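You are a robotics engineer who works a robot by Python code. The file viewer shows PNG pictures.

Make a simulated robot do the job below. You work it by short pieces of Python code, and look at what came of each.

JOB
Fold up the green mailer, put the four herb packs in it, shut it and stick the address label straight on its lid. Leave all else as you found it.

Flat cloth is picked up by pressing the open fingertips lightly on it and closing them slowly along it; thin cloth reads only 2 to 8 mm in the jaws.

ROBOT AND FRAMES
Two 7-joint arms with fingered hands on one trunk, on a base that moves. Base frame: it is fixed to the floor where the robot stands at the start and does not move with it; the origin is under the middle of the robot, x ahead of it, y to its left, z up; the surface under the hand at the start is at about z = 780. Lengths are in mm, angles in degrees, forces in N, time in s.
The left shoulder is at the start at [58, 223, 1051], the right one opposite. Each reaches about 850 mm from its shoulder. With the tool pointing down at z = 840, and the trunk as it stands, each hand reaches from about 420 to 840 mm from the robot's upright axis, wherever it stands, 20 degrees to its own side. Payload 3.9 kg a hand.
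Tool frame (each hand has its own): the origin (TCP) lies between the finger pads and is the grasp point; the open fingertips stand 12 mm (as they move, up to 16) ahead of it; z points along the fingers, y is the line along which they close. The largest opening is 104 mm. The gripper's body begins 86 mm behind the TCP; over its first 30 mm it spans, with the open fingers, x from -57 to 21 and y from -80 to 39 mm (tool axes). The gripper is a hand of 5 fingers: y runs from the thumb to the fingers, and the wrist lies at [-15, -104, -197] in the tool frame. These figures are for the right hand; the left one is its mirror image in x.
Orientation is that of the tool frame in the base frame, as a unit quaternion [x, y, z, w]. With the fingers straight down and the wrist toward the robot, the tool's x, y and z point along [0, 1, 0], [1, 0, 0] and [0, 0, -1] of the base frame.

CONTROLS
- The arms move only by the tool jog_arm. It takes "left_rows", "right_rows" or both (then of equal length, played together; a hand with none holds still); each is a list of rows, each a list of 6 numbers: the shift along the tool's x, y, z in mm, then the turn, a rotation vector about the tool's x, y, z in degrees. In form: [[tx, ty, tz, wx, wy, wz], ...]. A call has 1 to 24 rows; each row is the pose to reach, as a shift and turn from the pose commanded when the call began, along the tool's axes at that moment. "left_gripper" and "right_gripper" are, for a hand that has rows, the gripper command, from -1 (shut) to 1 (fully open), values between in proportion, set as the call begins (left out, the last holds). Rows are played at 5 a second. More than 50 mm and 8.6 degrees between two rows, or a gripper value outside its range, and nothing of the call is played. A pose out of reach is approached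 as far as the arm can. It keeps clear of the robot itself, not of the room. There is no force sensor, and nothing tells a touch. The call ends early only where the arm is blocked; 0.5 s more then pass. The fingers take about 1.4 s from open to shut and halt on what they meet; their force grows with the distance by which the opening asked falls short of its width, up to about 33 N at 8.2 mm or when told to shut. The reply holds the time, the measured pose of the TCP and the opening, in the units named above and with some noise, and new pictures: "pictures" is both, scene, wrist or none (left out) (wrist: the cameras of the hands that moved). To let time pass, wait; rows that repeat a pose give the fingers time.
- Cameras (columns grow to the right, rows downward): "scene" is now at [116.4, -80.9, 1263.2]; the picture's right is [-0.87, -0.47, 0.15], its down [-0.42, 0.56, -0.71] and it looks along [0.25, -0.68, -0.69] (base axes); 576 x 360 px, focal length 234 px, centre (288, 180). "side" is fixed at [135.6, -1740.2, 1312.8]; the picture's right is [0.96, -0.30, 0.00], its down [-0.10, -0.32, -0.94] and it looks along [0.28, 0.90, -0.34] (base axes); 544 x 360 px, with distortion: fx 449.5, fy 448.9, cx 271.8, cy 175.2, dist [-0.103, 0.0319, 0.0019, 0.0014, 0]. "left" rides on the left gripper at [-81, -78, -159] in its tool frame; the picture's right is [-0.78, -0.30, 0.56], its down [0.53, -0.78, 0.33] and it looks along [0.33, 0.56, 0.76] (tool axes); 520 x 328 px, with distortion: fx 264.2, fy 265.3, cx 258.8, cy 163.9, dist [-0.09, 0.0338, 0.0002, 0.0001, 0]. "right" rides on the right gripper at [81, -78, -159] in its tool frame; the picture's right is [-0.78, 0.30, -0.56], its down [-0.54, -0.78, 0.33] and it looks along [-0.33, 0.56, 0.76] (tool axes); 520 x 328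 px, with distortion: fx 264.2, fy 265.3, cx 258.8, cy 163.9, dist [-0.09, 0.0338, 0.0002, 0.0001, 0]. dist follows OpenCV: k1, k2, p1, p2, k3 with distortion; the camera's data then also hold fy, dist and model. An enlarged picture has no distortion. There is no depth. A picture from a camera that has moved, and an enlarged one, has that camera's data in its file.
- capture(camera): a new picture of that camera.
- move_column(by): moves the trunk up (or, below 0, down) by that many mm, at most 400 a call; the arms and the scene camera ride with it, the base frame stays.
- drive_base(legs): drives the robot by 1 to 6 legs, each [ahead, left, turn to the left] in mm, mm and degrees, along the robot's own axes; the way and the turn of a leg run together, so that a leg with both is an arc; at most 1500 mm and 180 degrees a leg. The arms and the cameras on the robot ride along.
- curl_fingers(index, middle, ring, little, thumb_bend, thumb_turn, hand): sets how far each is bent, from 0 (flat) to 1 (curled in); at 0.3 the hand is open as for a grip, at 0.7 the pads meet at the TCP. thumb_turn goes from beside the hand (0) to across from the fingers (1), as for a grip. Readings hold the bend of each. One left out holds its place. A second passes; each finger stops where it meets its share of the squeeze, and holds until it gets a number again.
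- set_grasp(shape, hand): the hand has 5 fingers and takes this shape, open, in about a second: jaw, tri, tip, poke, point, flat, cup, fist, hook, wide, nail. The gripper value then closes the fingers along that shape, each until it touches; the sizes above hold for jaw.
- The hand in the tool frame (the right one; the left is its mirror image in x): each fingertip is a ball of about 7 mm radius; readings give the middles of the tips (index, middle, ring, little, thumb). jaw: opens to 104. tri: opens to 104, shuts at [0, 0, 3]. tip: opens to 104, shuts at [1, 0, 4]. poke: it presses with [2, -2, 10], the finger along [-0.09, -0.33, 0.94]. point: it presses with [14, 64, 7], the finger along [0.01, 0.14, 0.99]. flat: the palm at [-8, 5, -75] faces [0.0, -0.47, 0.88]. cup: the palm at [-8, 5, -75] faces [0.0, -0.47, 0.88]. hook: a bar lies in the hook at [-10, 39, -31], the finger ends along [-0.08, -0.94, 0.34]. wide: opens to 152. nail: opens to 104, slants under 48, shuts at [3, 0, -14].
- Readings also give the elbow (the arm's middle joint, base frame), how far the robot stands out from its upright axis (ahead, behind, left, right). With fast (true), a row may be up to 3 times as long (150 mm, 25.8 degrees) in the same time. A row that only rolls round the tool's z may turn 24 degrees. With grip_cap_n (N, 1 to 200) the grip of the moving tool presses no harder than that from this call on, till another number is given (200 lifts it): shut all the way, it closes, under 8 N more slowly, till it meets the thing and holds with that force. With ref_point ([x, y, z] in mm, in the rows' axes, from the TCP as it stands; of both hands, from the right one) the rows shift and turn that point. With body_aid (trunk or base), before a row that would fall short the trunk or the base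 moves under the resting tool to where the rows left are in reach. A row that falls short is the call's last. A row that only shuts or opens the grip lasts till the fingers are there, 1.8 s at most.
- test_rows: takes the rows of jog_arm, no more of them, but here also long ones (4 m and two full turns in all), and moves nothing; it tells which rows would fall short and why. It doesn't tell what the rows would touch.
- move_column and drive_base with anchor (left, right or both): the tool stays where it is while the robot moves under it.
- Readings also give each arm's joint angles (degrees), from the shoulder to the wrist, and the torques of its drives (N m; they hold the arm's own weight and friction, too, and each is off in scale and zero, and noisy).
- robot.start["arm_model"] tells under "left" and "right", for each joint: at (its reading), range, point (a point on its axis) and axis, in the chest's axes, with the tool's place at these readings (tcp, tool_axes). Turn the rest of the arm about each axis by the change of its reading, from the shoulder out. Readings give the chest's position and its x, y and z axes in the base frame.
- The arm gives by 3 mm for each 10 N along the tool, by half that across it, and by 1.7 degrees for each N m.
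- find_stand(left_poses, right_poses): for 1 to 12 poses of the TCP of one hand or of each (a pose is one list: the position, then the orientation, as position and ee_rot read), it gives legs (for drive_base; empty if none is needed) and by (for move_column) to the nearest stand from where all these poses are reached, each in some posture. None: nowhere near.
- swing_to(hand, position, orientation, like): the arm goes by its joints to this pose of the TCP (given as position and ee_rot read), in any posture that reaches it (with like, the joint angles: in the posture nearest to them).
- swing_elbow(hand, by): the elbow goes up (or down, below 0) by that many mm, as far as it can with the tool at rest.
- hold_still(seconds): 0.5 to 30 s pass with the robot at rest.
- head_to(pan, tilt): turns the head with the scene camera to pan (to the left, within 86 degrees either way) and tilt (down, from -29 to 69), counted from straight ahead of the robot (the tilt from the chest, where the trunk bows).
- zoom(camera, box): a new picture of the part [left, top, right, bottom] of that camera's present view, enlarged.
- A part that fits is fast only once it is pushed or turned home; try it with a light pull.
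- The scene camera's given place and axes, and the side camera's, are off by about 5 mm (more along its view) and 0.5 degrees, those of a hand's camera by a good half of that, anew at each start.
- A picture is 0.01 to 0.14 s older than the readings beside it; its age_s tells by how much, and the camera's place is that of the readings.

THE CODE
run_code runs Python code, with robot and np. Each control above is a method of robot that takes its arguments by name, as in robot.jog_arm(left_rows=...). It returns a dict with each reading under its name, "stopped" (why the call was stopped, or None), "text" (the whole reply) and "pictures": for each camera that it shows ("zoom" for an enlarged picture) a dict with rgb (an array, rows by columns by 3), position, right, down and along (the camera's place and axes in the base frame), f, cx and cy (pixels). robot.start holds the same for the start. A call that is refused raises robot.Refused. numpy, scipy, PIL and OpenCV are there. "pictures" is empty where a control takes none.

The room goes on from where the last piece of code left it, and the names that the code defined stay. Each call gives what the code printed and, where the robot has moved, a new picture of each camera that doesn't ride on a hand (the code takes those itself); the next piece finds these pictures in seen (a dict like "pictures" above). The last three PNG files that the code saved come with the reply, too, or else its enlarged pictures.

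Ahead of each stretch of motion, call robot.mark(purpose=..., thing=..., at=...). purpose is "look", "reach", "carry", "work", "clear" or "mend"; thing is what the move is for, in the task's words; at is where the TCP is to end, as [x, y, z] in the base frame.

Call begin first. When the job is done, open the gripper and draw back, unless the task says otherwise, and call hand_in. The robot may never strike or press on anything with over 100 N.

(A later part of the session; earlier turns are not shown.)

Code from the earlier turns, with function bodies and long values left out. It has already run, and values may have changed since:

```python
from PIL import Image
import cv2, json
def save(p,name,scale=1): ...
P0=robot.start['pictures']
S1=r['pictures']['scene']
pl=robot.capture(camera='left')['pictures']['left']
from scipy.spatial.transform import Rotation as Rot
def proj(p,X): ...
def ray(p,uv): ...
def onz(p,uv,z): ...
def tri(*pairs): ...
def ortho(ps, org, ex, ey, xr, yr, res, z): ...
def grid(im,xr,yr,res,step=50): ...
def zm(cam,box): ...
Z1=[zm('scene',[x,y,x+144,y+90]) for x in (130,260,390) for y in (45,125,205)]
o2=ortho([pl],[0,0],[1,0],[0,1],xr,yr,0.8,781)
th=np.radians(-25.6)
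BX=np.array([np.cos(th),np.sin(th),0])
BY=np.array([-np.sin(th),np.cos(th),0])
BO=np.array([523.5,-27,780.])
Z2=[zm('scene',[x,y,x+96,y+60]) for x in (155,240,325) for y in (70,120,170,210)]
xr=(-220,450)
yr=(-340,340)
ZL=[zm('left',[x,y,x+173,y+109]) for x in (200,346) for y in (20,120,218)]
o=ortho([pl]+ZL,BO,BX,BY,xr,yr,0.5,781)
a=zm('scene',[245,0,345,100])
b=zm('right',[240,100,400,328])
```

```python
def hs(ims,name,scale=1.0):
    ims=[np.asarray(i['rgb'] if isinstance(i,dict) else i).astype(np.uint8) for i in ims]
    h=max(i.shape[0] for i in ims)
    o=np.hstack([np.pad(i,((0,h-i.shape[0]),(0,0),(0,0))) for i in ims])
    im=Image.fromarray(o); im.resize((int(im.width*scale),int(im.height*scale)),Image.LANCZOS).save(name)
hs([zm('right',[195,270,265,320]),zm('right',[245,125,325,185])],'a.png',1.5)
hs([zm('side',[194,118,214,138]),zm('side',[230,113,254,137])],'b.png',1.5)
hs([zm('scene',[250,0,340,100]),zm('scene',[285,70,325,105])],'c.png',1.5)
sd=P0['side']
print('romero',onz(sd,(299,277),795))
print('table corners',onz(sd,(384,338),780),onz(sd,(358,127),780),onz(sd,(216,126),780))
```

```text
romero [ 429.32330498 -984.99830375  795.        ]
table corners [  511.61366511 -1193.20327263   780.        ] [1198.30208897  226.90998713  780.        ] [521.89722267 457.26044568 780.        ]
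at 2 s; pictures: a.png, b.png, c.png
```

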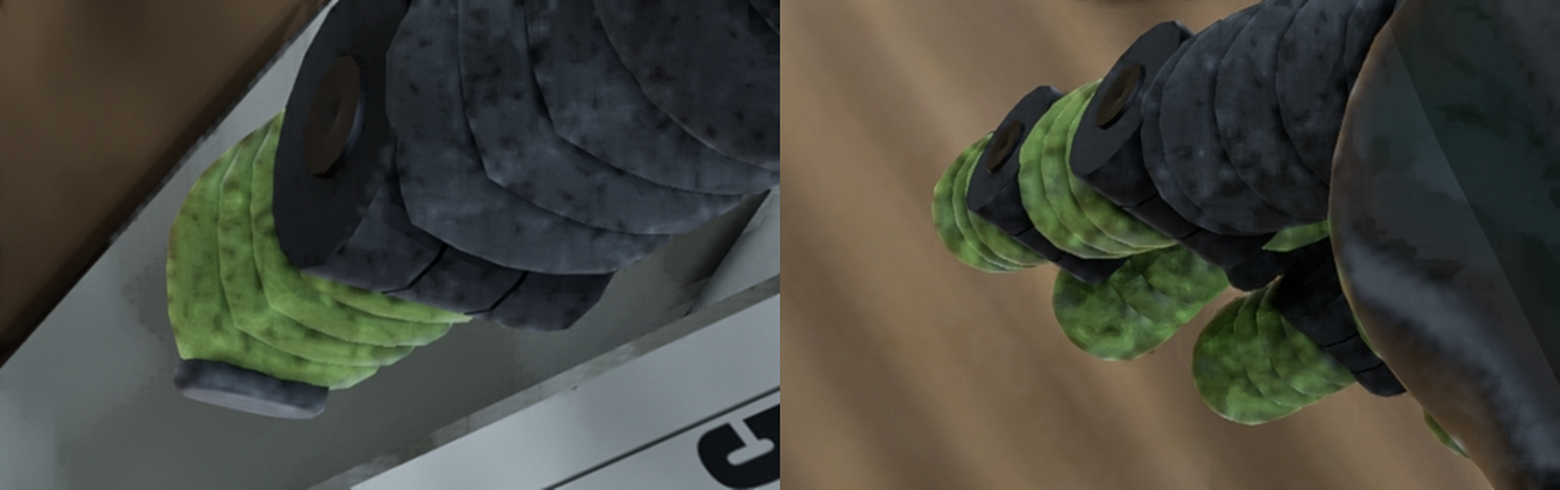

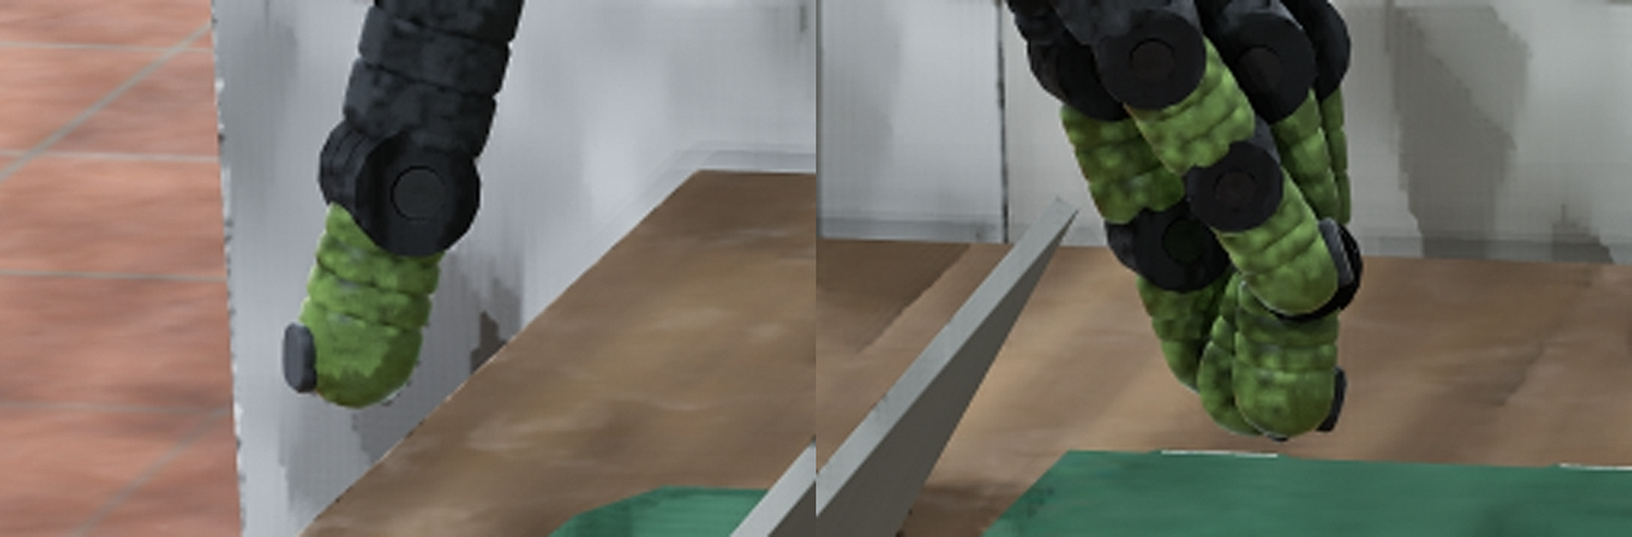

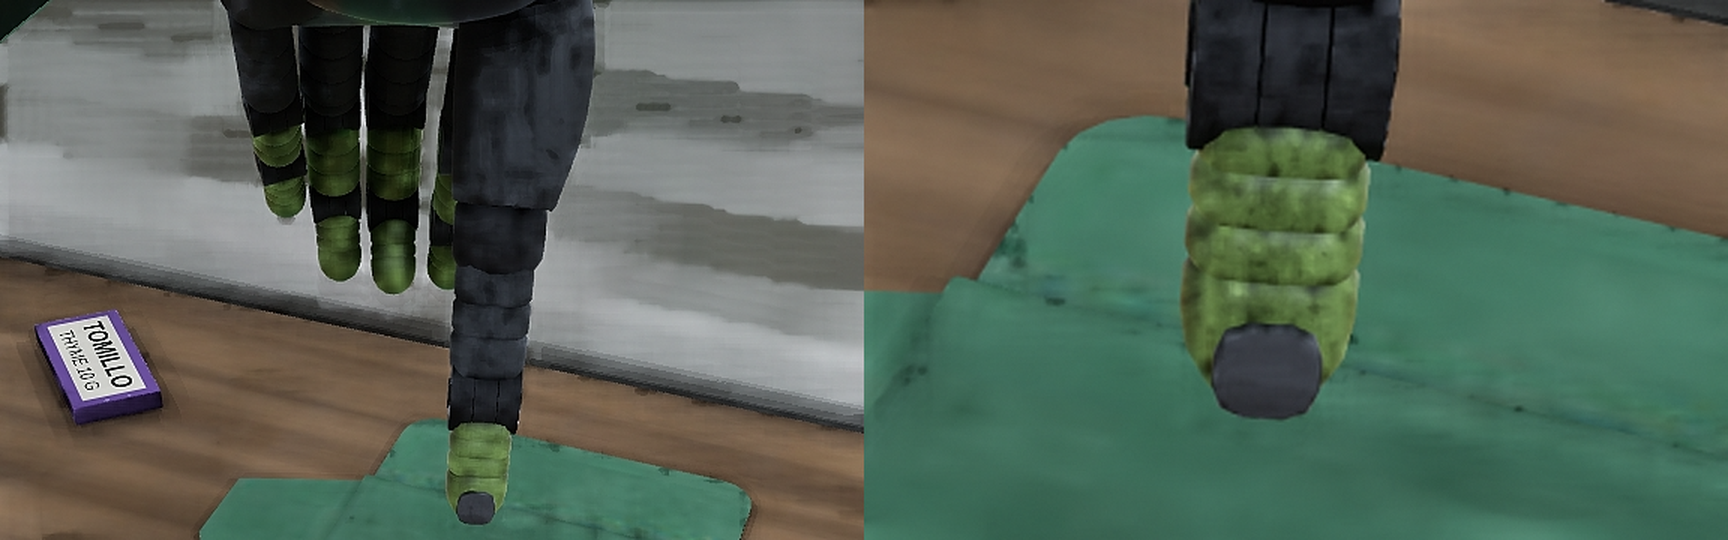

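```python
AM=robot.start['arm_model']
def tob(P): 
    P=np.asarray(P,float)-BO; return np.array([P@BX,P@BY,P[2]])
def fromb(p): return BO+p[0]*BX+p[1]*BY+np.array([0,0,p[2]])
RB=np.column_stack([BX,BY,[0,0,1]])
def rodr(a,t):
    K=np.array([[0,-a[2],a[1]],[a[2],0,-a[0]],[-a[1],a[0],0]]); return np.eye(3)+np.sin(t)*K+(1-np.cos(t))*K@K
def fk(h,q):
    m=AM[h]; R=np.eye(3); t=np.zeros(3); pts=[];axs=[]
    for i in range(7):
        a=np.array(m['axis'][i]);a=a/np.linalg.norm(a);p=np.array(m['point'][i])
        pts.append(R@p+t);axs.append(R@a)
        Ri=rodr(a,np.radians(q[i]-m['at'][i])); t=t+R@(p-Ri@p); R=R@Ri
    return R@np.array(m['tcp'])+t, R@np.array(m['tool_axes']).T, np.array(pts),np.array(axs)
for h in ('left','right'):
    p,R,pts,axs=fk(h,AM[h]['at']); print(h,np.linalg.norm(pts[3]-pts[1]),np.linalg.norm(pts[5]-pts[3]))
sc0=P0['scene']
print('table left edge',[tob(onz(S1,uv,780)).round() for uv in [(208,48),(130,115),(83,157),(73,183)]])
print('table front edge',[tob(onz(S1,uv,780)).round() for uv in [(120,202),(300,272),(500,346)]])
print('table back edge',[tob(onz(S1,uv,780)).round() for uv in [(320,70),(500,106)]])
print('card',[tob(onz(sc0,uv,780)).round() for uv in [(300,186),(382,148),(264,151)]])
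print('card top', tri((sc0,(283,73)),(sd,(236,121))))
print('romero',tob([429,-985,795]))
xr=(-450,620);yr=(-1150,700)
o=ortho([sd,sc0,S1],BO,BX,BY,xr,yr,1.25,781)
Image.fromarray(grid(o,xr,yr,1.25,100)).save('a.png')
hs([zm('scene',[0,20,230,300]),zm('side',[160,60,380,200])],'b.png',1.5)
```

```text
left 328.1824797273614 303.0303285151505
right 328.29471515697594 303.03851240395176
table left edge [array([474., 507.,   0.]), array([ 28., 501.,   0.]), array([-149.,  493.,    0.]), array([-220.,  448.,    0.])]
table front edge [array([-220.,  305.,    0.]), array([-219., -129.,    0.]), array([-211., -474.,    0.])]
table back edge [array([486.,  37.,   0.]), array([ 498., -564.,    0.])]
card [array([ -16., -597.,    0.]), array([   -6., -1017.,     0.]), array([ 173., -590.,    0.])]
card top (array([ 385.27179156, -620.72202475, 1050.62000255]), [0.2, 0.2])
romero [ 328.71497361 -904.78766356   15.        ]
at 2 s; pictures: a.png, b.png
```

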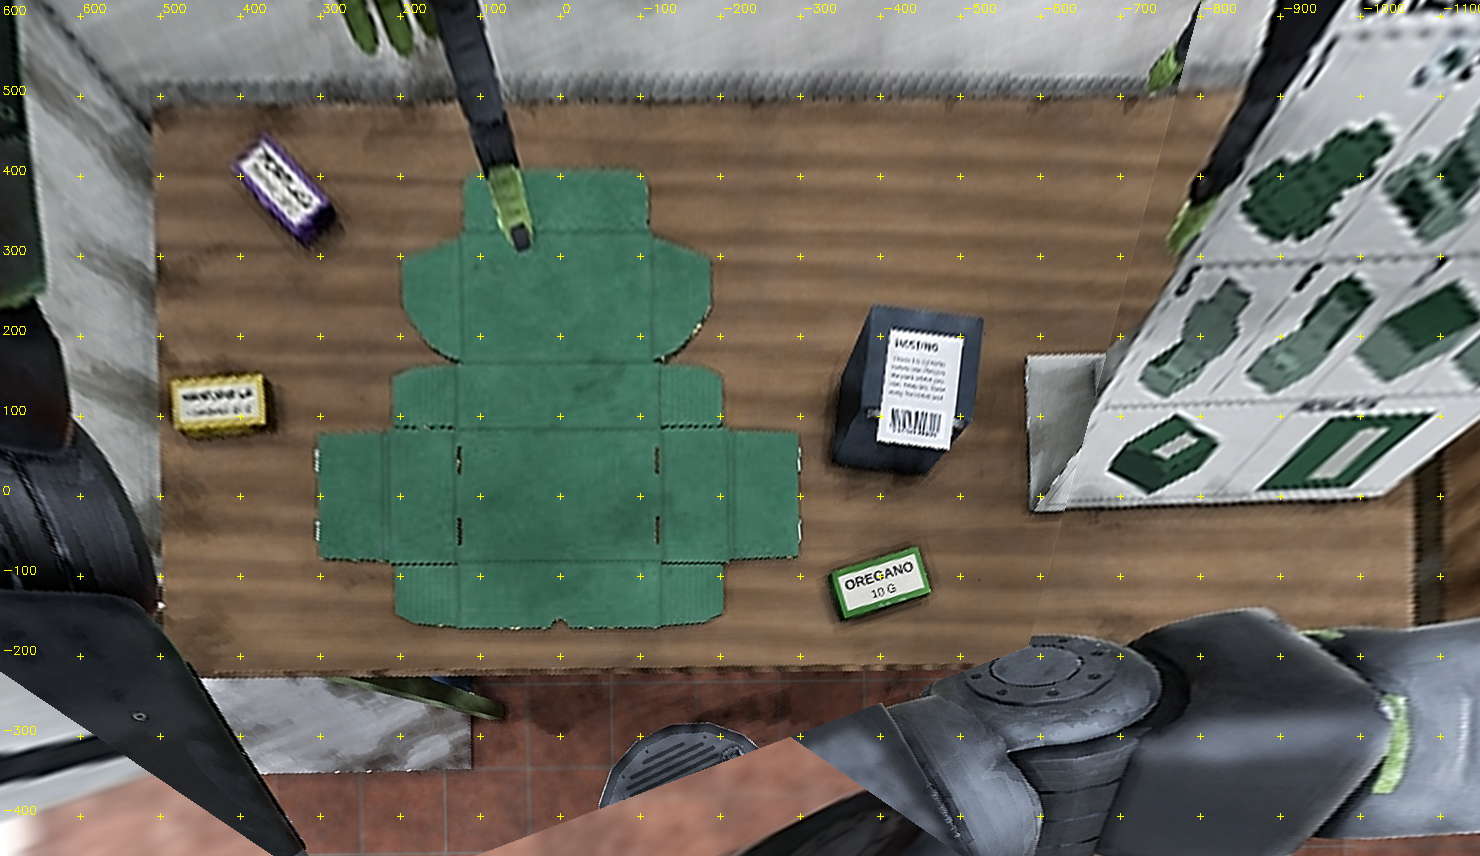

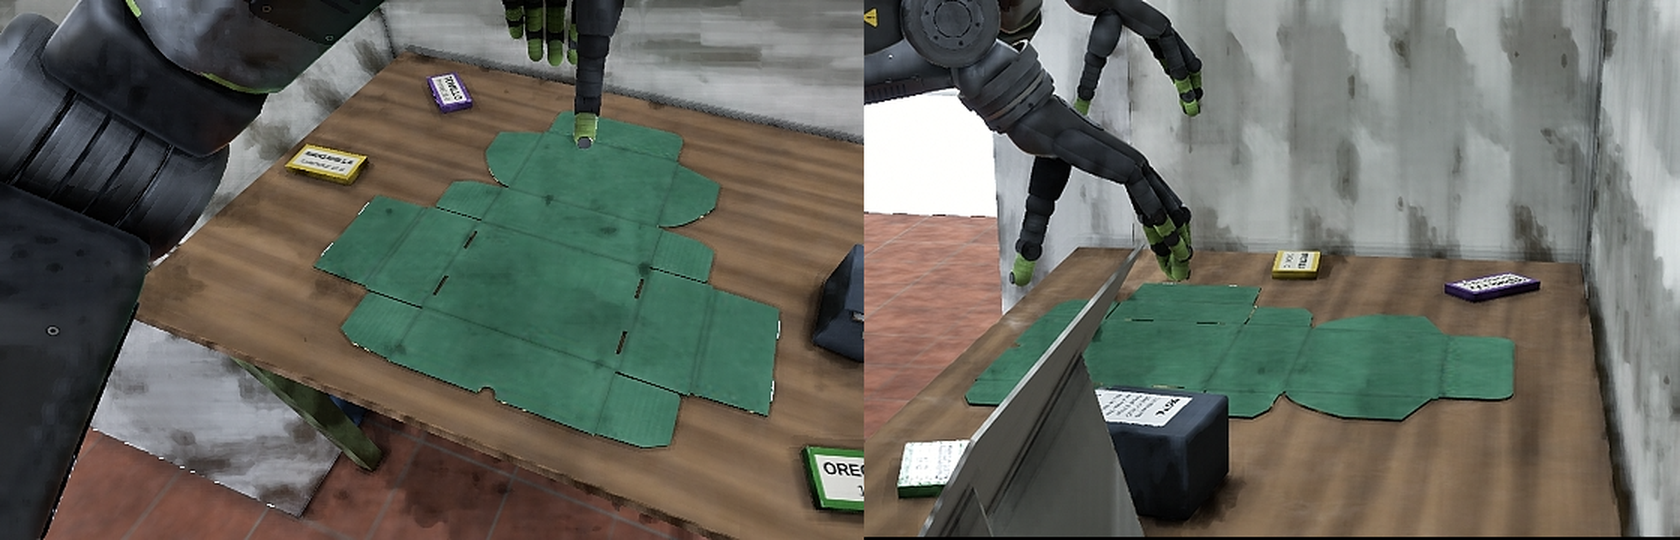

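```python
from scipy.spatial.transform import Slerp
from scipy.optimize import least_squares
ST={}; CMD={}
def upd(r):
    for k,v in r.items():
        if k not in('pictures','text'): ST[k]=v
    return r
def meas(h,r=None):
    r=r or ST
    return np.array(r[h+'_position'],float),Rot.from_quat(r[h+'_ee_rot']).as_matrix()
def read(n=4):
    rs=[upd(robot.capture(camera='side')) for _ in range(n)]
    out={}
    for h in('left','right'):
        out[h]=(np.mean([r[h+'_position'] for r in rs],0),Rot.from_quat([r[h+'_ee_rot'] for r in rs]).mean().as_matrix())
        ST[h+'_fingertips']=np.mean([r[h+'_fingertips'] for r in rs],0)
        ST[h+'_joint torques']=np.mean([r[h+'_joint torques'] for r in rs],0)
        ST[h+'_position']=out[h][0]; ST[h+'_ee_rot']=Rot.from_matrix(out[h][1]).as_quat()
    return out
def sync(*hh):
    o=read()
    for h in hh: CMD[h]=o[h]
R0=np.array([[0,1,0],[1,0,0],[0,0,-1.]]).T
def Rx(a):return Rot.from_euler('x',a,degrees=True).as_matrix()
def Ry(a):return Rot.from_euler('y',a,degrees=True).as_matrix()
def Rz(a):return Rot.from_euler('z',a,degrees=True).as_matrix()
def ori(yaw=0,pitch=0,roll=0):
    # box frame; yaw: heading of tool y, pitch>0: fingers swing up and forward, roll about the heading
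    return Rz(yaw)@Rx(roll)@Ry(-pitch)@R0
def pose(pt,Rb,off=(0,0,0)):
    R=RB@Rb; return (fromb(pt)-R@np.asarray(off,float),R)
def tips(h):
    p,R=meas(h); return np.array([tob(p+R@np.array(t)) for t in ST[h+'_fingertips']])
def chest():
    return np.array(ST['chest position'],float),np.array(ST['chest axes'],float).T
def ik(h,P,q0,ch=None,w=0.02):
    c,C=ch or chest(); p=C.T@(P[0]-c); R=C.T@P[1]; rg=np.array(AM[h]['range'])
    q0=np.clip(np.array(q0,float),rg[:,0]+.01,rg[:,1]-.01)
    def f(q):
        a,b,_,_=fk(h,q); return np.r_[a-p,Rot.from_matrix(b@R.T).as_rotvec()*300,w*(q-q0)]
    s=least_squares(f,q0,bounds=(rg[:,0],rg[:,1]),max_nfev=60)
    _,_,pts,_=fk(h,s.x)
    return s.x,np.linalg.norm(s.fun[:6]),np.array([tob(c+C@x) for x in pts])
def interp(A,B,mm,deg,off=(0,0,0)):
    off=np.asarray(off,float)
    a=A[0]+A[1]@off;b=B[0]+B[1]@off
    rv=Rot.from_matrix(A[1].T@B[1]).as_rotvec()
    n=max(1,int(np.ceil(max(np.linalg.norm(b-a)/mm,np.linalg.norm(B[0]-A[0])/46,np.degrees(np.linalg.norm(rv))/deg)-1e-6)))
    out=[]
    for i in range(1,n+1):
        R=A[1]@Rot.from_rotvec(rv*i/n).as_matrix(); out.append((a+(b-a)*i/n-R@off,R))
    return out
def path(h,wps,mm=40,deg=7.5,off=(0,0,0),start=None):
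    cur=start or CMD[h]; out=[]
    for w in wps:
        out+=interp(cur,w,mm,deg,off); cur=w
    return out
def rows_of(A,ps):
    return [[float(x) for x in np.r_[A[1].T@(p-A[0]),Rot.from_matrix(A[1].T@R).as_rotvec(degrees=True)]] for p,R in ps]
def simik(h,ps,every=3):
    q=ST[h+'_joint angles']
    for i,P in enumerate(ps):
        q,e,pts=ik(h,P,q)
        if i%every==0 or i==len(ps)-1 or e>2: print(i,q.round(),round(e,1),'elbow',pts[3].round(),'wrist',pts[5].round())
def test(h,ps):
    idx=np.unique(np.linspace(0,len(ps)-1,min(24,len(ps))).round().astype(int))
    r=robot.test_rows(**{h+'_rows':rows_of(CMD[h],[ps[i] for i in idx])}); print(h,r['text'][:700]); return r
def show(*hh):
    for h in hh or('left','right'):
        p,R=meas(h); 
        print(h,'tcp',tob(p).round(1),'meas-cmd',(RB.T@(p-CMD[h][0])).round(1),'rot',(RB.T@Rot.from_matrix(R@CMD[h][1].T).as_rotvec(degrees=True)).round(1),'gap',ST[h+'_finger_gap'],'q',np.round(ST[h+'_joint angles']),'elbow',tob(ST[h+'_elbow']).round())
        print('   tips',tips(h).round(1).tolist(),'bend',ST[h+'_bend'])
def play(L=None,R=None,lg=None,rg=None,**kw):
    d={k:list(v) for k,v in(('left',L),('right',R)) if v}
    n=max(len(v) for v in d.values())
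    for v in d.values(): v+= [v[-1]]*(n-len(v))
    for s in range(0,n,24):
        a=dict(kw)
        for h,v in d.items(): a[h+'_rows']=rows_of(CMD[h],v[s:s+24])
        if s==0:
            if lg is not None:a['left_gripper']=lg
            if rg is not None:a['right_gripper']=rg
        r=upd(robot.jog_arm(**a))
        for h,v in d.items(): CMD[h]=v[s:s+24][-1]
        if r['stopped']:
            print('STOPPED',r['stopped'],r['text'][:600]); return r
    return r
def mark(purpose,thing,P): robot.mark(purpose=purpose,thing=thing,at=[float(round(x)) for x in (P[0] if isinstance(P,tuple) else P)])
sync('left','right'); show()
for yaw in(-90,-70):
    Lp=path('left',[pose((10,50,40),ori(yaw))]); print('L',yaw); simik('left',Lp,5); test('left',Lp)
for yaw in(15,35,50):
    Rp=path('right',[pose((-185,-55,30),ori(yaw,25),(0,-22,-10))]); print('R',yaw); simik('right',Rp,5); test('right',Rp)
```

```text
Traceback (most recent call last):
  File "code9", line 90, in <module>
    sync('left','right'); show()
    ~~~~^^^^^^^^^^^^^^^^
  File "code9", line 22, in sync
    o=read()
  File "code9", line 16, in read
    out[h]=(np.mean([r[h+'_position'] for r in rs],0),Rot.from_quat([r[h+'_ee_rot'] for r in rs]).mean().as_matrix())
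                     ~^^^^^^^^^^^^^^^
KeyError: 'left_position'
at 2 s; pictures: none, as the robot has not moved
```

```python
print(robot.capture(camera='side').keys())
def read(n=1):
    rs=[upd(robot.hold_still(seconds=0.5)) for _ in range(n)]
    out={}
    for h in('left','right'):
        out[h]=(np.mean([r[h+'_position'] for r in rs],0),Rot.from_quat([r[h+'_ee_rot'] for r in rs]).mean().as_matrix())
        ST[h+'_fingertips']=np.mean([r[h+'_fingertips'] for r in rs],0)
        ST[h+'_joint torques']=np.mean([r[h+'_joint torques'] for r in rs],0)
        ST[h+'_position']=out[h][0]; ST[h+'_ee_rot']=Rot.from_matrix(out[h][1]).as_quat()
    return out
def sync(*hh):
    for h in hh: CMD[h]=meas(h)
read(2); sync('left','right'); show()
for yaw in(-90,-70):
    Lp=path('left',[pose((10,50,40),ori(yaw))]); print('L',yaw); simik('left',Lp,5); test('left',Lp)
for yaw in(15,35,50):
    Rp=path('right',[pose((-185,-55,30),ori(yaw,25),(0,-22,-10))]); print('R',yaw); simik('right',Rp,5); test('right',Rp)
```

```text
dict_keys(['stopped', 'text', 'taken', 'pictures'])
left tcp [ -7.1 -39.3 276.3] meas-cmd [0. 0. 0.] rot [0. 0. 0.] gap 104.0 q [ 106.    2.  -59.   90.   56. -115.   71.] elbow [-231.  158.  318.]
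   tips [[47.3, -19.2, 273.1], [41.6, -3.5, 271.7], [34.5, 11.4, 276.0], [25.4, 24.1, 294.9], [-60.5, -65.8, 275.3]] bend [0.3, 0.3, 0.3, 0.3, 0.3, 0.97]
right tcp [  68.6 -498.1  222.8] meas-cmd [0. 0. 0.] rot [0. 0. 0.] gap 103.8 q [ 48. 125. -34. 111. 118. -51.  -0.] elbow [-302. -668.  421.]
   tips [[118.6, -467.2, 219.5], [126.7, -481.9, 218.4], [134.1, -497.9, 222.3], [138.3, -512.1, 241.7], [16.0, -524.1, 220.8]] bend [0.3, 0.3, 0.3, 0.3, 0.3, 0.97]
L -90
0 [ 103.    4.  -59.   92.   56. -111.   66.] 0.0 elbow [-237.  173.  302.] wrist [-109.  -52.  459.]
5 [ 90.  16. -57.  97.  65. -89.  28.] 0.0 elbow [-274.  229.  230.] wrist [-95.  40. 385.]
10 [ 81.  18. -54.  85.  82. -82. -22.] 0.0 elbow [-291.  235.  183.] wrist [-45. 115. 311.]
15 [ 80.  11. -55.  59.  93. -94. -72.] 0.0 elbow [-268.  200.  174.] wrist [ 25. 154. 237.]
left every row is in reach
left fingertips at the last pose, as now bent (base frame): [[524.0, -35.0, 818.0], [538.0, -44.0, 817.0], [553.0, -52.0, 821.0], [568.0, -56.0, 840.0], [580.0, 68.0, 819.0]]
L -70
0 [ 103.    5.  -59.   93.   56. -110.   65.] 0.0 elbow [-237.  175.  299.] wrist [-109.  -51.  456.]
5 [ 88.  18. -58.  98.  64. -87.  26.] 0.0 elbow [-282.  236.  218.] wrist [-93.  49. 365.]
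10 [ 78.  20. -56.  83.  82. -79. -27.] 0.0 elbow [-302.  239.  167.] wrist [-40. 131. 274.]
12 [ 77.  17. -56.  72.  88. -83. -49.] 0.0 elbow [-295.  227.  159.] wrist [-11. 153. 237.]
left every row is in reach
left fingertips at the last pose, as now bent (base frame): [[542.0, -43.0, 818.0], [559.0, -45.0, 817.0], [576.0, -48.0, 821.0], [591.0, -47.0, 840.0], [560.0, 73.0, 819.0]]
R 15
0 [ 47. 127. -35. 119. 114. -45.   8.] 0.0 elbow [-310. -663.  431.] wrist [ -42. -526.  403.]
4 [ 26. 134. -20. 144.  68. -30.  74.] 16.9 elbow [-272. -612.  491.] wrist [-113. -403.  341.]
5 [ 11. 147. -12. 144.  50. -22. 103.] 39.4 elbow [-247. -537.  544.] wrist [-110. -367.  333.]
6 [  1. 147.   2. 144.  51. -32. 111.] 57.1 elbow [-203. -512.  540.] wrist [-114. -322.  321.]
7 [-13. 147.  21. 144.  53. -49. 117.] 67.6 elbow [-147. -478.  520.] wrist [-132. -266.  304.]
8 [-36. 147.  46. 144.  54. -75. 122.] 68.0 elbow [ -72. -436.  458.] wrist [-169. -213.  277.]
9 [ -66.  147.   71.  144.   46. -102.  119.] 58.0 elbow [ -14. -404.  335.] wrist [-205. -184.  250.]
10 [-66. 147.  69. 144.  42. -99. 121.] 58.1 elbow [ -14. -404.  334.] wrist [-203. -186.  242.]
11 [-66. 147.  67. 144.  39. -96. 122.] 75.6 elbow [ -14. -404.  334.] wrist [-202. -188.  234.]
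12 [-66. 147.  65. 144.  35. -92. 123.] 102.1 elbow [ -14. -405.  333.] wrist [-201. -190.  228.]
13 [-66. 147.  63. 144.  32. -90. 125.] 132.5 elbow [ -14. -405.  333.] wrist [-200. -192.  223.]
right right hand would fall short: row 5, 6, 7, 8, 9, 10, 11, 12, 13, 14 (row 5: joint 4 at its end (1 is at the shoulder); short by 27.0 mm and 1.0 degrees; another posture of the arm reaches the last pose; with body_aid the robot looks for a place from which the rows are in reach)
right fingertips at the last pose, as now bent (base frame): [[410.0, -4.0, 832.0], [409.0, -21.0, 832.0], [404.0, -38.0, 835.0], [391.0, -51.0, 852.0], [305.0, 9.0, 783.0]]
R 35
0 [ 48. 126. -36. 119. 115. -45.   6.] 0.0 elbow [-309. -665.  426.] wrist [ -40. -528.  403.]
4 [ 34. 127. -25. 144.  74. -30.  58.] 8.5 elbow [-276. -643.  454.] wrist [-114. -416.  336.]
5 [ 16. 140. -17. 144.  52. -18.  88.] 30.7 elbow [-251. -577.  517.] wrist [-108. -389.  327.]
6 [  5. 146.  -8. 144.  30. -19. 118.] 49.6 elbow [-218. -524.  540.] wrist [-107. -354.  315.]
7 [ -6. 147.   5. 144.  32. -28. 121.] 63.8 elbow [-174. -497.  531.] wrist [-113. -310.  300.]
8 [-20. 147.  23. 144.  38. -44. 121.] 71.4 elbow [-120. -465.  503.] wrist [-133. -260.  280.]
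9 [-43. 147.  46. 144.  40. -68. 119.] 70.2 elbow [ -54. -427.  433.] wrist [-170. -213.  253.]
10 [-66. 147.  65. 144.  33. -88. 113.] 60.1 elbow [ -14. -405.  333.] wrist [-201. -191.  228.]
11 [-66. 147.  62. 144.  28. -84. 114.] 59.1 elbow [ -14. -405.  332.] wrist [-199. -195.  217.]
12 [-66. 147.  59. 144.  23. -80. 116.] 73.4 elbow [ -14. -405.  331.] wrist [-198. -198.  210.]
13 [-66. 147.  58. 144.  18. -77. 117.] 97.1 elbow [ -14. -406.  331.] wrist [-197. -201.  204.]
right right hand would fall short: row 5, 6, 7, 8, 9, 10, 11, 12, 13, 14 (row 5: joint 4 at its end (1 is at the shoulder); short by 15.0 mm and 1.0 degrees; another posture of the arm reaches the last pose; with body_aid the robot looks for a place from which the rows are in reach)
right fingertips at the last pose, as now bent (base frame): [[409.0, 23.0, 832.0], [413.0, 6.0, 832.0], [414.0, -11.0, 835.0], [406.0, -27.0, 852.0], [305.0, -1.0, 783.0]]
R 50
0 [ 48. 126. -36. 118. 116. -46.   4.] 0.0 elbow [-308. -667.  423.] wrist [ -39. -530.  403.]
5 [ 21. 133. -20. 144.  63. -18.  68.] 22.4 elbow [-253. -609.  488.] wrist [-108. -401.  322.]
6 [  9. 137. -11. 144.  37. -16.  98.] 40.6 elbow [-217. -572.  507.] wrist [-104. -372.  309.]
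7 [ -3. 140.  -1. 144.  21. -21. 118.] 55.1 elbow [-178. -534.  513.] wrist [-106. -338.  293.]
8 [-15. 146.  10. 144.  13. -29. 131.] 64.6 elbow [-140. -482.  513.] wrist [-115. -297.  274.]
9 [-29. 147.  25. 144.  20. -43. 126.] 67.7 elbow [ -91. -450.  477.] wrist [-137. -255.  250.]
10 [-49. 147.  45. 144.  23. -63. 118.] 62.8 elbow [ -38. -420.  405.] wrist [-172. -217.  223.]
11 [-66. 147.  57. 144.  18. -75. 111.] 50.8 elbow [ -14. -406.  331.] wrist [-197. -202.  202.]
12 [-66. 147.  55. 144.  13. -71. 112.] 50.9 elbow [ -13. -406.  330.] wrist [-196. -206.  194.]
13 [-66. 147.  53. 144.   8. -67. 113.] 68.2 elbow [ -13. -406.  330.] wrist [-195. -208.  190.]
right right hand would fall short: row 6, 7, 8, 9, 10, 11, 12, 13, 14 (row 6: joint 4 at its end (1 is at the shoulder); short by 41.0 mm and 3.0 degrees; the last pose is in reach with the trunk moved by 50.0 mm; with body_aid the robot looks for a place from which the rows are in reach)
right fingertips at the last pose, as now bent (base frame): [[401.0, 42.0, 832.0], [410.0, 27.0, 832.0], [415.0, 11.0, 835.0], [412.0, -7.0, 852.0], [307.0, -8.0, 783.0]]
at 3 s; pictures: scene, side
```

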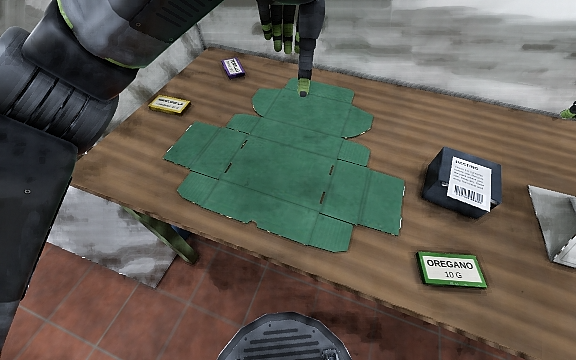

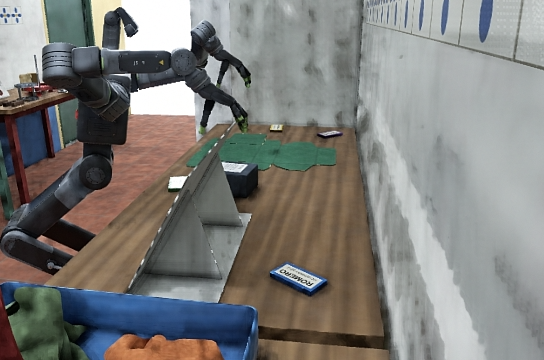

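```python
for yaw in(-20,-35):
    Lp=path('left',[pose((-185,70,35),ori(yaw,25),(0,-22,-10))]); print('L',yaw); simik('left',Lp,4); test('left',Lp)
for yaw in(90,70):
    Rp=path('right',[pose((50,-300,170),ori(60)),pose((25,-40,35),ori(yaw))]); print('R',yaw); simik('right',Rp,4); test('right',Rp)
```

```text
L -20
0 [ 100.    8.  -59.  102.   54. -112.   71.] 0.0 elbow [-245.  192.  285.] wrist [-140.  -48.  438.]
4 [ 77.  38. -62. 136.  42. -83.  59.] 0.0 elbow [-384.  304.  174.] wrist [-256.   53.  287.]
7 [ 55.  66. -67. 140.  28. -38.  43.] 0.0 elbow [-552.  337.  171.] wrist [-324.  137.  170.]
left every row is in reach
left fingertips at the last pose, as now bent (base frame): [[437.0, 57.0, 838.0], [450.0, 68.0, 837.0], [462.0, 80.0, 841.0], [465.0, 98.0, 857.0], [367.0, 137.0, 789.0]]
L -35
0 [ 101.    8.  -59.  101.   55. -111.   70.] 0.0 elbow [-245.  190.  287.] wrist [-138.  -47.  442.]
4 [ 77.  36. -58. 132.  49. -82.  52.] 0.0 elbow [-372.  298.  176.] wrist [-239.   59.  308.]
8 [ 57.  67. -65. 133.  64. -28.   5.] 0.0 elbow [-554.  339.  179.] wrist [-302.  171.  170.]
left every row is in reach
left fingertips at the last pose, as now bent (base frame): [[420.0, 46.0, 838.0], [435.0, 53.0, 837.0], [450.0, 62.0, 841.0], [458.0, 79.0, 857.0], [373.0, 142.0, 789.0]]
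R 90
0 [ 45. 122. -31. 113. 118. -51.  -2.] 0.0 elbow [-286. -669.  413.] wrist [ -16. -532.  411.]
4 [ 17. 112.  -2. 118. 115. -48.  -5.] 0.0 elbow [-200. -649.  396.] wrist [   4. -427.  376.]
8 [-23. 128.  24. 116. 122. -28. -12.] 0.0 elbow [-112. -550.  438.] wrist [  21. -306.  317.]
12 [-49. 146.  42. 103. 126. -22. -20.] 0.0 elbow [ -39. -428.  403.] wrist [  36. -178.  249.]
13 [-59. 147.  52.  98. 118. -27. -18.] 0.0 elbow [ -22. -411.  363.] wrist [  40. -145.  232.]
right every row is in reach
right fingertips at the last pose, as now bent (base frame): [[548.0, -19.0, 813.0], [564.0, -25.0, 812.0], [579.0, -32.0, 816.0], [592.0, -41.0, 835.0], [503.0, -127.0, 814.0]]
R 70
0 [ 45. 122. -31. 113. 118. -51.  -2.] 0.0 elbow [-286. -669.  413.] wrist [ -16. -532.  411.]
4 [ 17. 112.  -2. 118. 115. -48.  -5.] 0.0 elbow [-200. -649.  396.] wrist [   4. -427.  376.]
8 [-19. 133.  19. 119. 116. -23.   3.] 0.0 elbow [-120. -536.  462.] wrist [   8. -303.  317.]
12 [-46. 147.  40. 110.  86. -21.  35.] 0.0 elbow [ -44. -424.  416.] wrist [   4. -175.  249.]
13 [-57. 147.  52. 106.  80. -28.  36.] 0.0 elbow [ -24. -412.  370.] wrist [   3. -143.  232.]
right every row is in reach
right fingertips at the last pose, as now bent (base frame): [[566.0, -29.0, 813.0], [578.0, -40.0, 812.0], [590.0, -52.0, 816.0], [599.0, -64.0, 835.0], [486.0, -115.0, 814.0]]
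at 3 s; pictures: scene, side
```

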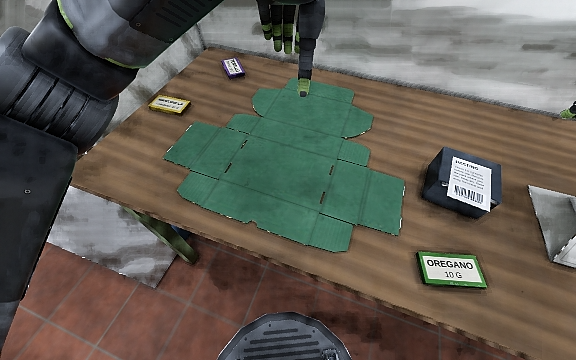

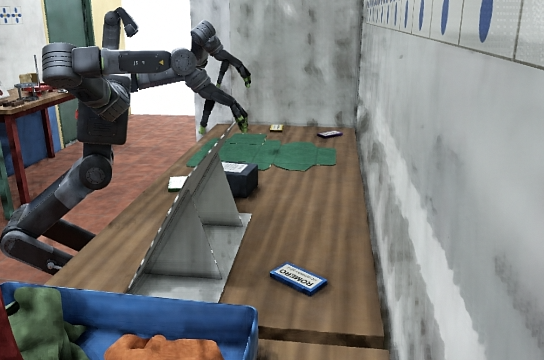

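```python
def fkb(h,q):
    c,C=chest(); p,R,pts,_=fk(h,q); return tob(c+C@p),RB.T@C@R,np.array([tob(c+C@x) for x in pts])
def swsim(h,q1,n=8):
    q0=np.array(ST[h+'_joint angles'])
    for t in np.linspace(0,1,n+1):
        p,R,pts=fkb(h,q0+(q1-q0)*t); print(round(t,2),'tcp',p.round(),'z',R[:,2].round(2),'y',R[:,1].round(2),'elbow',pts[3].round(),'wrist',pts[5].round())
PR=pose((25,-40,70),ori(90))
for seed in([70,20,-55,90,80,-80,-20],[60,45,-45,100,100,-70,-20],[50,70,-30,100,110,-60,-20]):
    q,e,pts=ik('right',PR,seed); print(q.round(),e,pts[3].round())
q,e,pts=ik('right',PR,[60,45,-45,100,100,-70,-20]); swsim('right',q)
```

```text
[ 71.  32. -50.  99.  74. -79. -11.] 0.0027575750960340314 [ -34. -411.  144.]
[ 74.  34. -54.  99.  77. -76. -10.] 0.004060812159018617 [ -29. -419.  159.]
[ 74.  34. -55.  99.  77. -76. -10.] 0.007288674633172272 [ -29. -419.  160.]
0.0 tcp [  67. -496.  224.] z [ 0. -0. -1.] y [0.9  0.43 0.  ] elbow [-302. -668.  420.] wrist [ -21. -555.  421.]
0.12 tcp [  80. -470.  181.] z [-0.05  0.05 -1.  ] y [ 0.85  0.52 -0.01] elbow [-263. -682.  370.] wrist [   8. -546.  379.]
0.25 tcp [  92. -430.  143.] z [-0.09  0.07 -0.99] y [ 0.78  0.62 -0.02] elbow [-221. -681.  321.] wrist [  36. -521.  339.]
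0.38 tcp [  99. -379.  110.] z [-0.12  0.09 -0.99] y [ 0.69  0.72 -0.02] elbow [-178. -666.  275.] wrist [  60. -481.  305.]
0.5 tcp [ 100. -319.   85.] z [-0.14  0.08 -0.99] y [ 0.59  0.81 -0.02] elbow [-137. -637.  235.] wrist [  79. -428.  279.]
0.62 tcp [  95. -251.   68.] z [-0.14  0.06 -0.99] y [ 0.46  0.89 -0.01] elbow [ -99. -595.  202.] wrist [  88. -364.  261.]
0.75 tcp [  81. -181.   61.] z [-0.12  0.04 -0.99] y [0.31 0.95 0.  ] elbow [ -67. -544.  179.] wrist [  85. -293.  254.]
0.88 tcp [  58. -109.   61.] z [-0.07  0.02 -1.  ] y [0.16 0.99 0.01] elbow [ -43. -484.  164.] wrist [  70. -218.  256.]
1.0 tcp [ 25. -40.  70.] z [ 0. -0. -1.] y [0. 1. 0.] elbow [ -29. -419.  159.] wrist [  40. -145.  267.]
at 3 s; pictures: none, as the robot has not moved
```

```python
PL=pose((-190,70,55),ori(-25,25),(0,-22,-10))
mark('reach','front wall of the green mailer',PL)
upd(robot.set_grasp(shape='nail',hand='left'))
play(L=path('left',[PL]),lg=-0.3)
PR=pose((25,-45,140),ori(90))
q,e,pts=ik('right',PR,[74,45,-55,100,80,-76,-10]); print(q.round(),pts[3].round()); swsim('right',q,6)
show()
pl1=robot.capture(camera='left')['pictures']['left']; save(pl1,'a.png',2)
print(ST['left_fingertips'])
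```

```text
[ 83.  34. -54.  98.  84. -80.  -7.] [ -17. -415.  203.]
0.0 tcp [  66. -497.  225.] z [ 0. -0. -1.] y [0.9  0.43 0.  ] elbow [-303. -668.  421.] wrist [ -22. -556.  422.]
0.17 tcp [  82. -456.  178.] z [-0.06  0.08 -1.  ] y [ 0.83  0.55 -0.01] elbow [-252. -684.  353.] wrist [  15. -542.  373.]
0.33 tcp [  95. -393.  141.] z [-0.11  0.12 -0.99] y [0.73 0.68 0.  ] elbow [-194. -673.  291.] wrist [  50. -499.  333.]
0.5 tcp [  99. -313.  119.] z [-0.15  0.13 -0.98] y [0.59 0.81 0.02] elbow [-136. -636.  242.] wrist [  78. -431.  308.]
0.67 tcp [  90. -224.  113.] z [-0.14  0.1  -0.98] y [0.41 0.91 0.03] elbow [ -82. -577.  210.] wrist [  89. -344.  301.]
0.83 tcp [  66. -132.  121.] z [-0.1   0.05 -0.99] y [0.21 0.98 0.03] elbow [ -41. -501.  197.] wrist [  78. -247.  312.]
1.0 tcp [ 25. -45. 140.] z [ 0.  0. -1.] y [0. 1. 0.] elbow [ -17. -415.  203.] wrist [  40. -149.  337.]
left tcp [-168.5   58.7   53.4] meas-cmd [-0.4 -1.  -1.8] rot [ 0.  -0.2 -0.2] gap 36.8 q [ 65.  69. -73. 140.  39. -32.  36.] elbow [-557.  348.  198.]
   tips [[-154.9, 49.4, 76.7], [-186.3, 77.0, 93.7], [-185.7, 94.4, 101.0], [-183.5, 105.4, 106.4], [-196.5, 69.9, 55.5]] bend [0.67, 0.93, 0.95, 0.96, 0.46, 1.0]
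right tcp [  66.5 -498.6  222. ] meas-cmd [-2.1 -0.5 -0.8] rot [ 0.1 -0.1 -0. ] gap 103.8 q [ 48. 125. -35. 111. 118. -51.  -1.] elbow [-300. -669.  420.]
   tips [[116.5, -467.7, 218.9], [124.6, -482.4, 217.8], [132.0, -498.4, 221.7], [136.1, -512.6, 241.1], [13.9, -524.6, 219.9]] bend [0.3, 0.3, 0.3, 0.3, 0.3, 0.97]
[[-2.6, 24.7, -14.1], [9.0, -4.4, -46.6], [25.0, -7.6, -56.1], [36.0, -7.7, -62.1], [-1.8, -26.3, -14.7]]
at 6 s; pictures: scene, side, a.png
```

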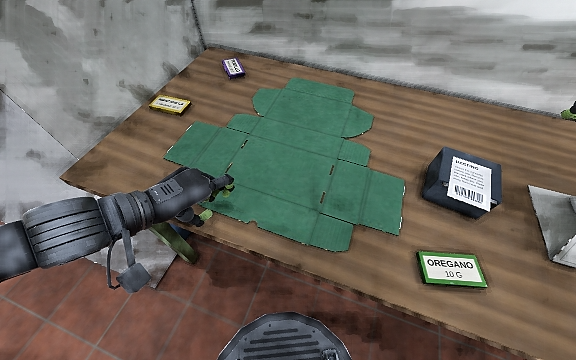

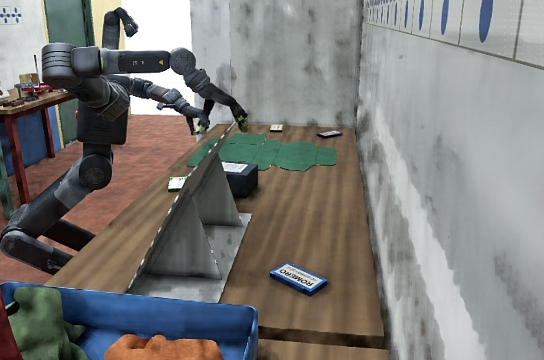

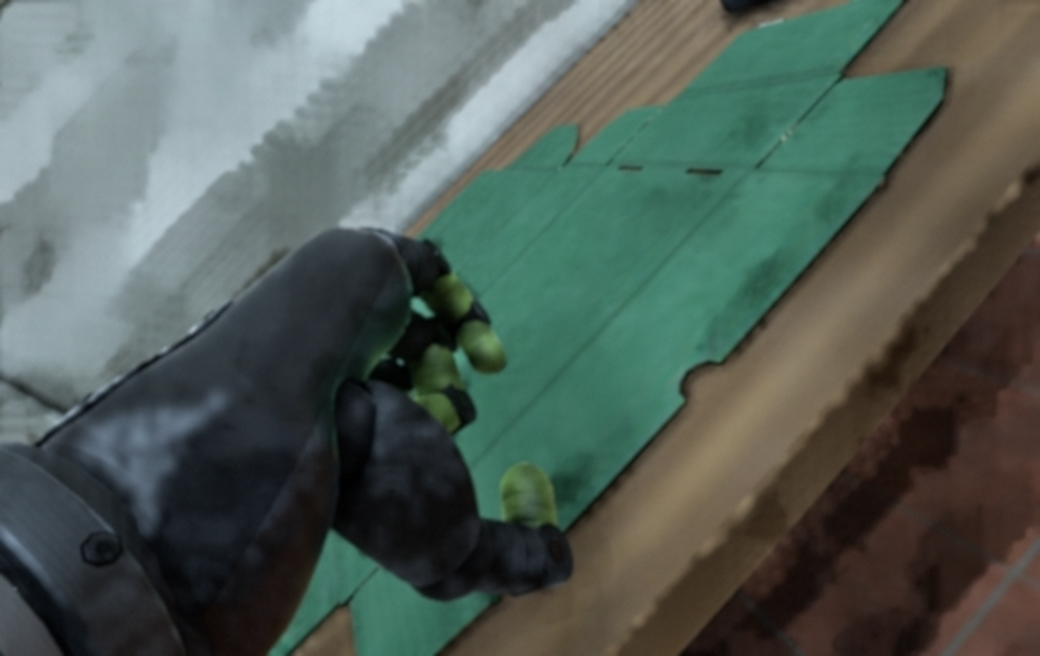

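```python
za=zm('side',[180,105,225,145]); zb=zm('scene',[185,170,245,230]); zc=zm('left',[215,215,315,305])
hs([za,zb,zc],'a.png',1.15)
ZL1=[zm('left',b) for b in ([280,0,480,126],[260,120,420,221],[230,200,330,300],[130,250,250,328])]
mark('reach','base of the green mailer, to hold it',PR)
r=upd(robot.swing_to(hand='right',position=PR[0].tolist(),orientation=Rot.from_matrix(PR[1]).as_quat().tolist(),like=q.tolist())); print(r['stopped'])
CMD['right']=PR
show('right')
pr1=robot.capture(camera='right')['pictures']['right']; save(pr1,'b.png',2)
```

```text
None
right tcp [ 25.6 -45.8 139.6] meas-cmd [ 0.6 -0.8 -0.4] rot [-0.1 -0.2 -0.1] gap 103.8 q [ 83.  34. -53.  98.  83. -81.  -7.] elbow [ -17. -414.  203.]
   tips [[19.5, 12.7, 136.4], [36.3, 13.6, 135.4], [53.9, 13.3, 139.4], [68.4, 10.8, 158.8], [26.2, -104.4, 137.6]] bend [0.3, 0.3, 0.3, 0.3, 0.3, 0.97]
at 10 s; pictures: scene, side, a.png, b.png
```

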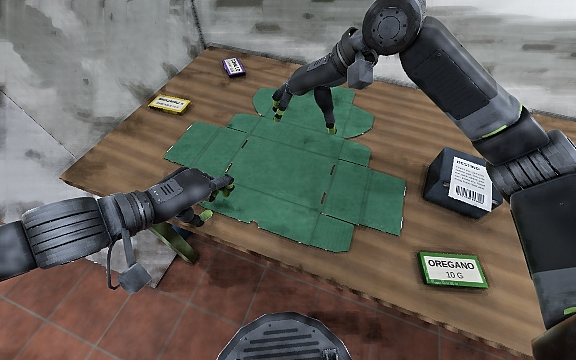

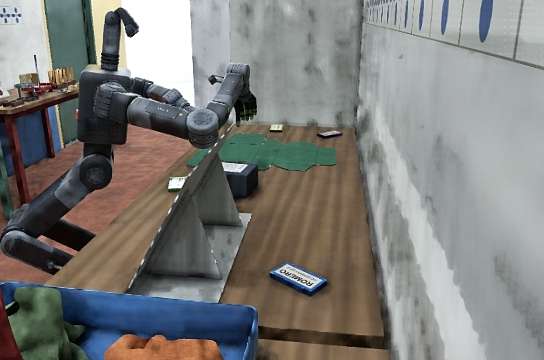

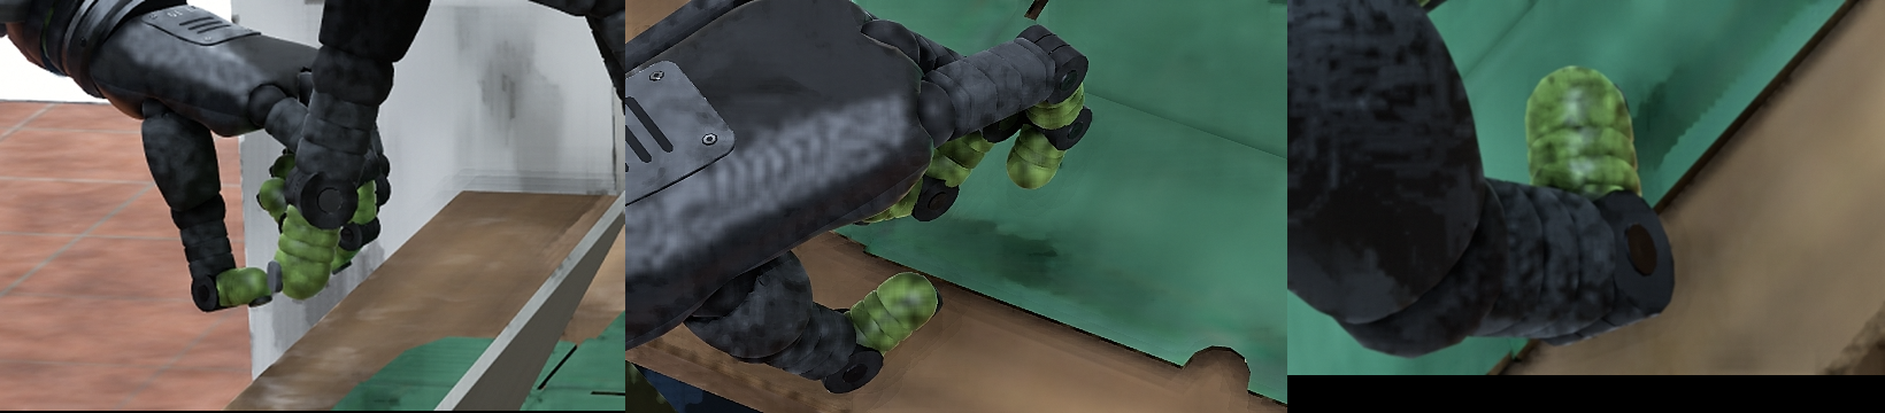

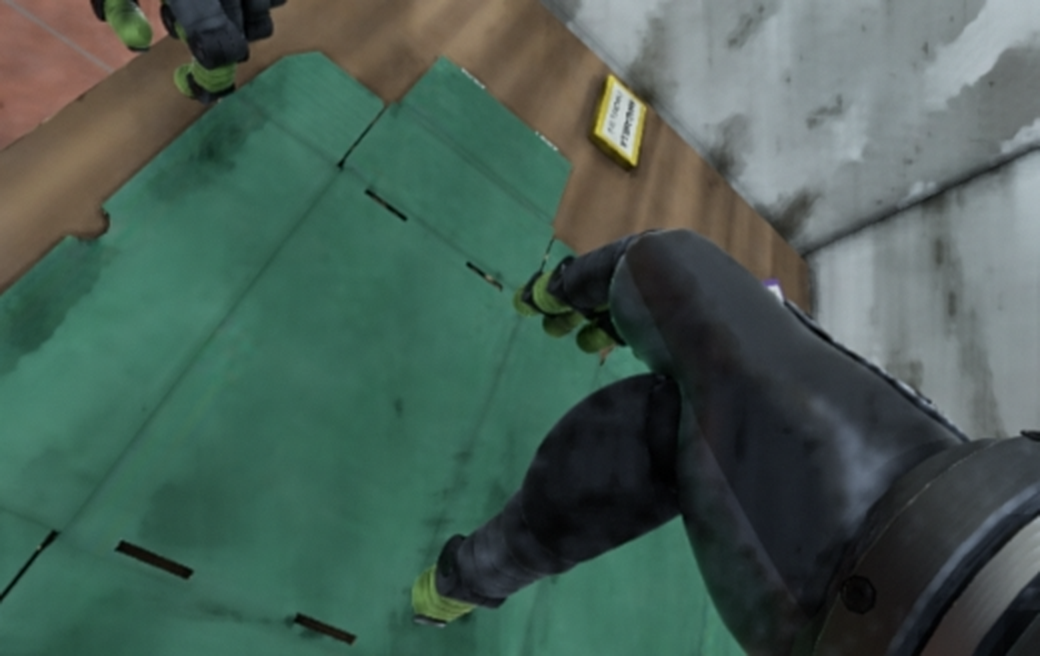

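```python
def tipsw(h):
    p,R=meas(h); return np.array([p+R@np.array(t) for t in ST[h+'_fingertips']])
def zat(cam,X,mm=40,ref=None):
    ref=ref or robot.capture(camera=cam)['pictures'][cam]
    uv=proj(ref,X); d=(np.asarray(X)-ref['position'])@ref['along']; H,W=ref['rgb'].shape[:2]
    w=max(mm*ref['f']/d,W/14); hh=w*H/W
    x0=np.clip(uv[0]-w,0,W-2*w);y0=np.clip(uv[1]-hh,0,H-2*hh)
    return zm(cam,[x0,y0,x0+2*w,y0+2*hh])
def dots(p,Xs,r=7,col=(255,0,0),s=1):
    im=np.ascontiguousarray(p['rgb']).astype(np.uint8).copy()
    for X in Xs:
        uv=proj(p,X); d=(np.asarray(X)-p['position'])@p['along']
        if d>1 and abs(uv).max()<5000: cv2.circle(im,(int(uv[0]*16),int(uv[1]*16)),int(16*max(1,r*p['f']/d)),col,1,cv2.LINE_AA,4)
    return im
def tile(ims,name,cols=3,scale=1):
    ims=[np.asarray(i['rgb'] if isinstance(i,dict) else i).astype(np.uint8) for i in ims]
    h=max(i.shape[0] for i in ims);w=max(i.shape[1] for i in ims)
    ims=[np.pad(i,((0,h-i.shape[0]),(0,w-i.shape[1]),(0,0))) for i in ims]
    while len(ims)%cols: ims.append(np.zeros_like(ims[0]))
    o=np.vstack([np.hstack(ims[k:k+cols]) for k in range(0,len(ims),cols)])
    im=Image.fromarray(o); im.resize((int(im.width*scale),int(im.height*scale)),Image.LANCZOS).save(name)
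read(1)
TL=tipsw('left');TR=tipsw('right');T=np.vstack([TL,TR])
C1=[zat('scene',TL[4]/2+TL[0]/2),zat('scene',TR[1]),zat('scene',TR[4]),zat('left',TL[4]/2+TL[0]/2,60),zat('right',TR[1],35),zat('right',TR[4],30),zat('right',TL[4],40),zat('side',TR[1]),zat('side',TL[4])]
tile([dots(p,T) for p in C1],'a.png',3,1)
ZR1=[zm('right',b) for b in ([0,220,200,328],[140,60,300,161],[0,70,130,152],[130,10,300,117])]
xr=(-180,110);yr=(-220,320)
tile([grid(ortho(ps,BO,BX,BY,xr,yr,0.6,782),xr,yr,0.6) for ps in ([S1]+Z2,[pl]+ZL,[pl1]+ZL1,[pr1]+ZR1)],'b.png',2)
```

```text
at 11 s; pictures: scene, side, a.png, b.png
```

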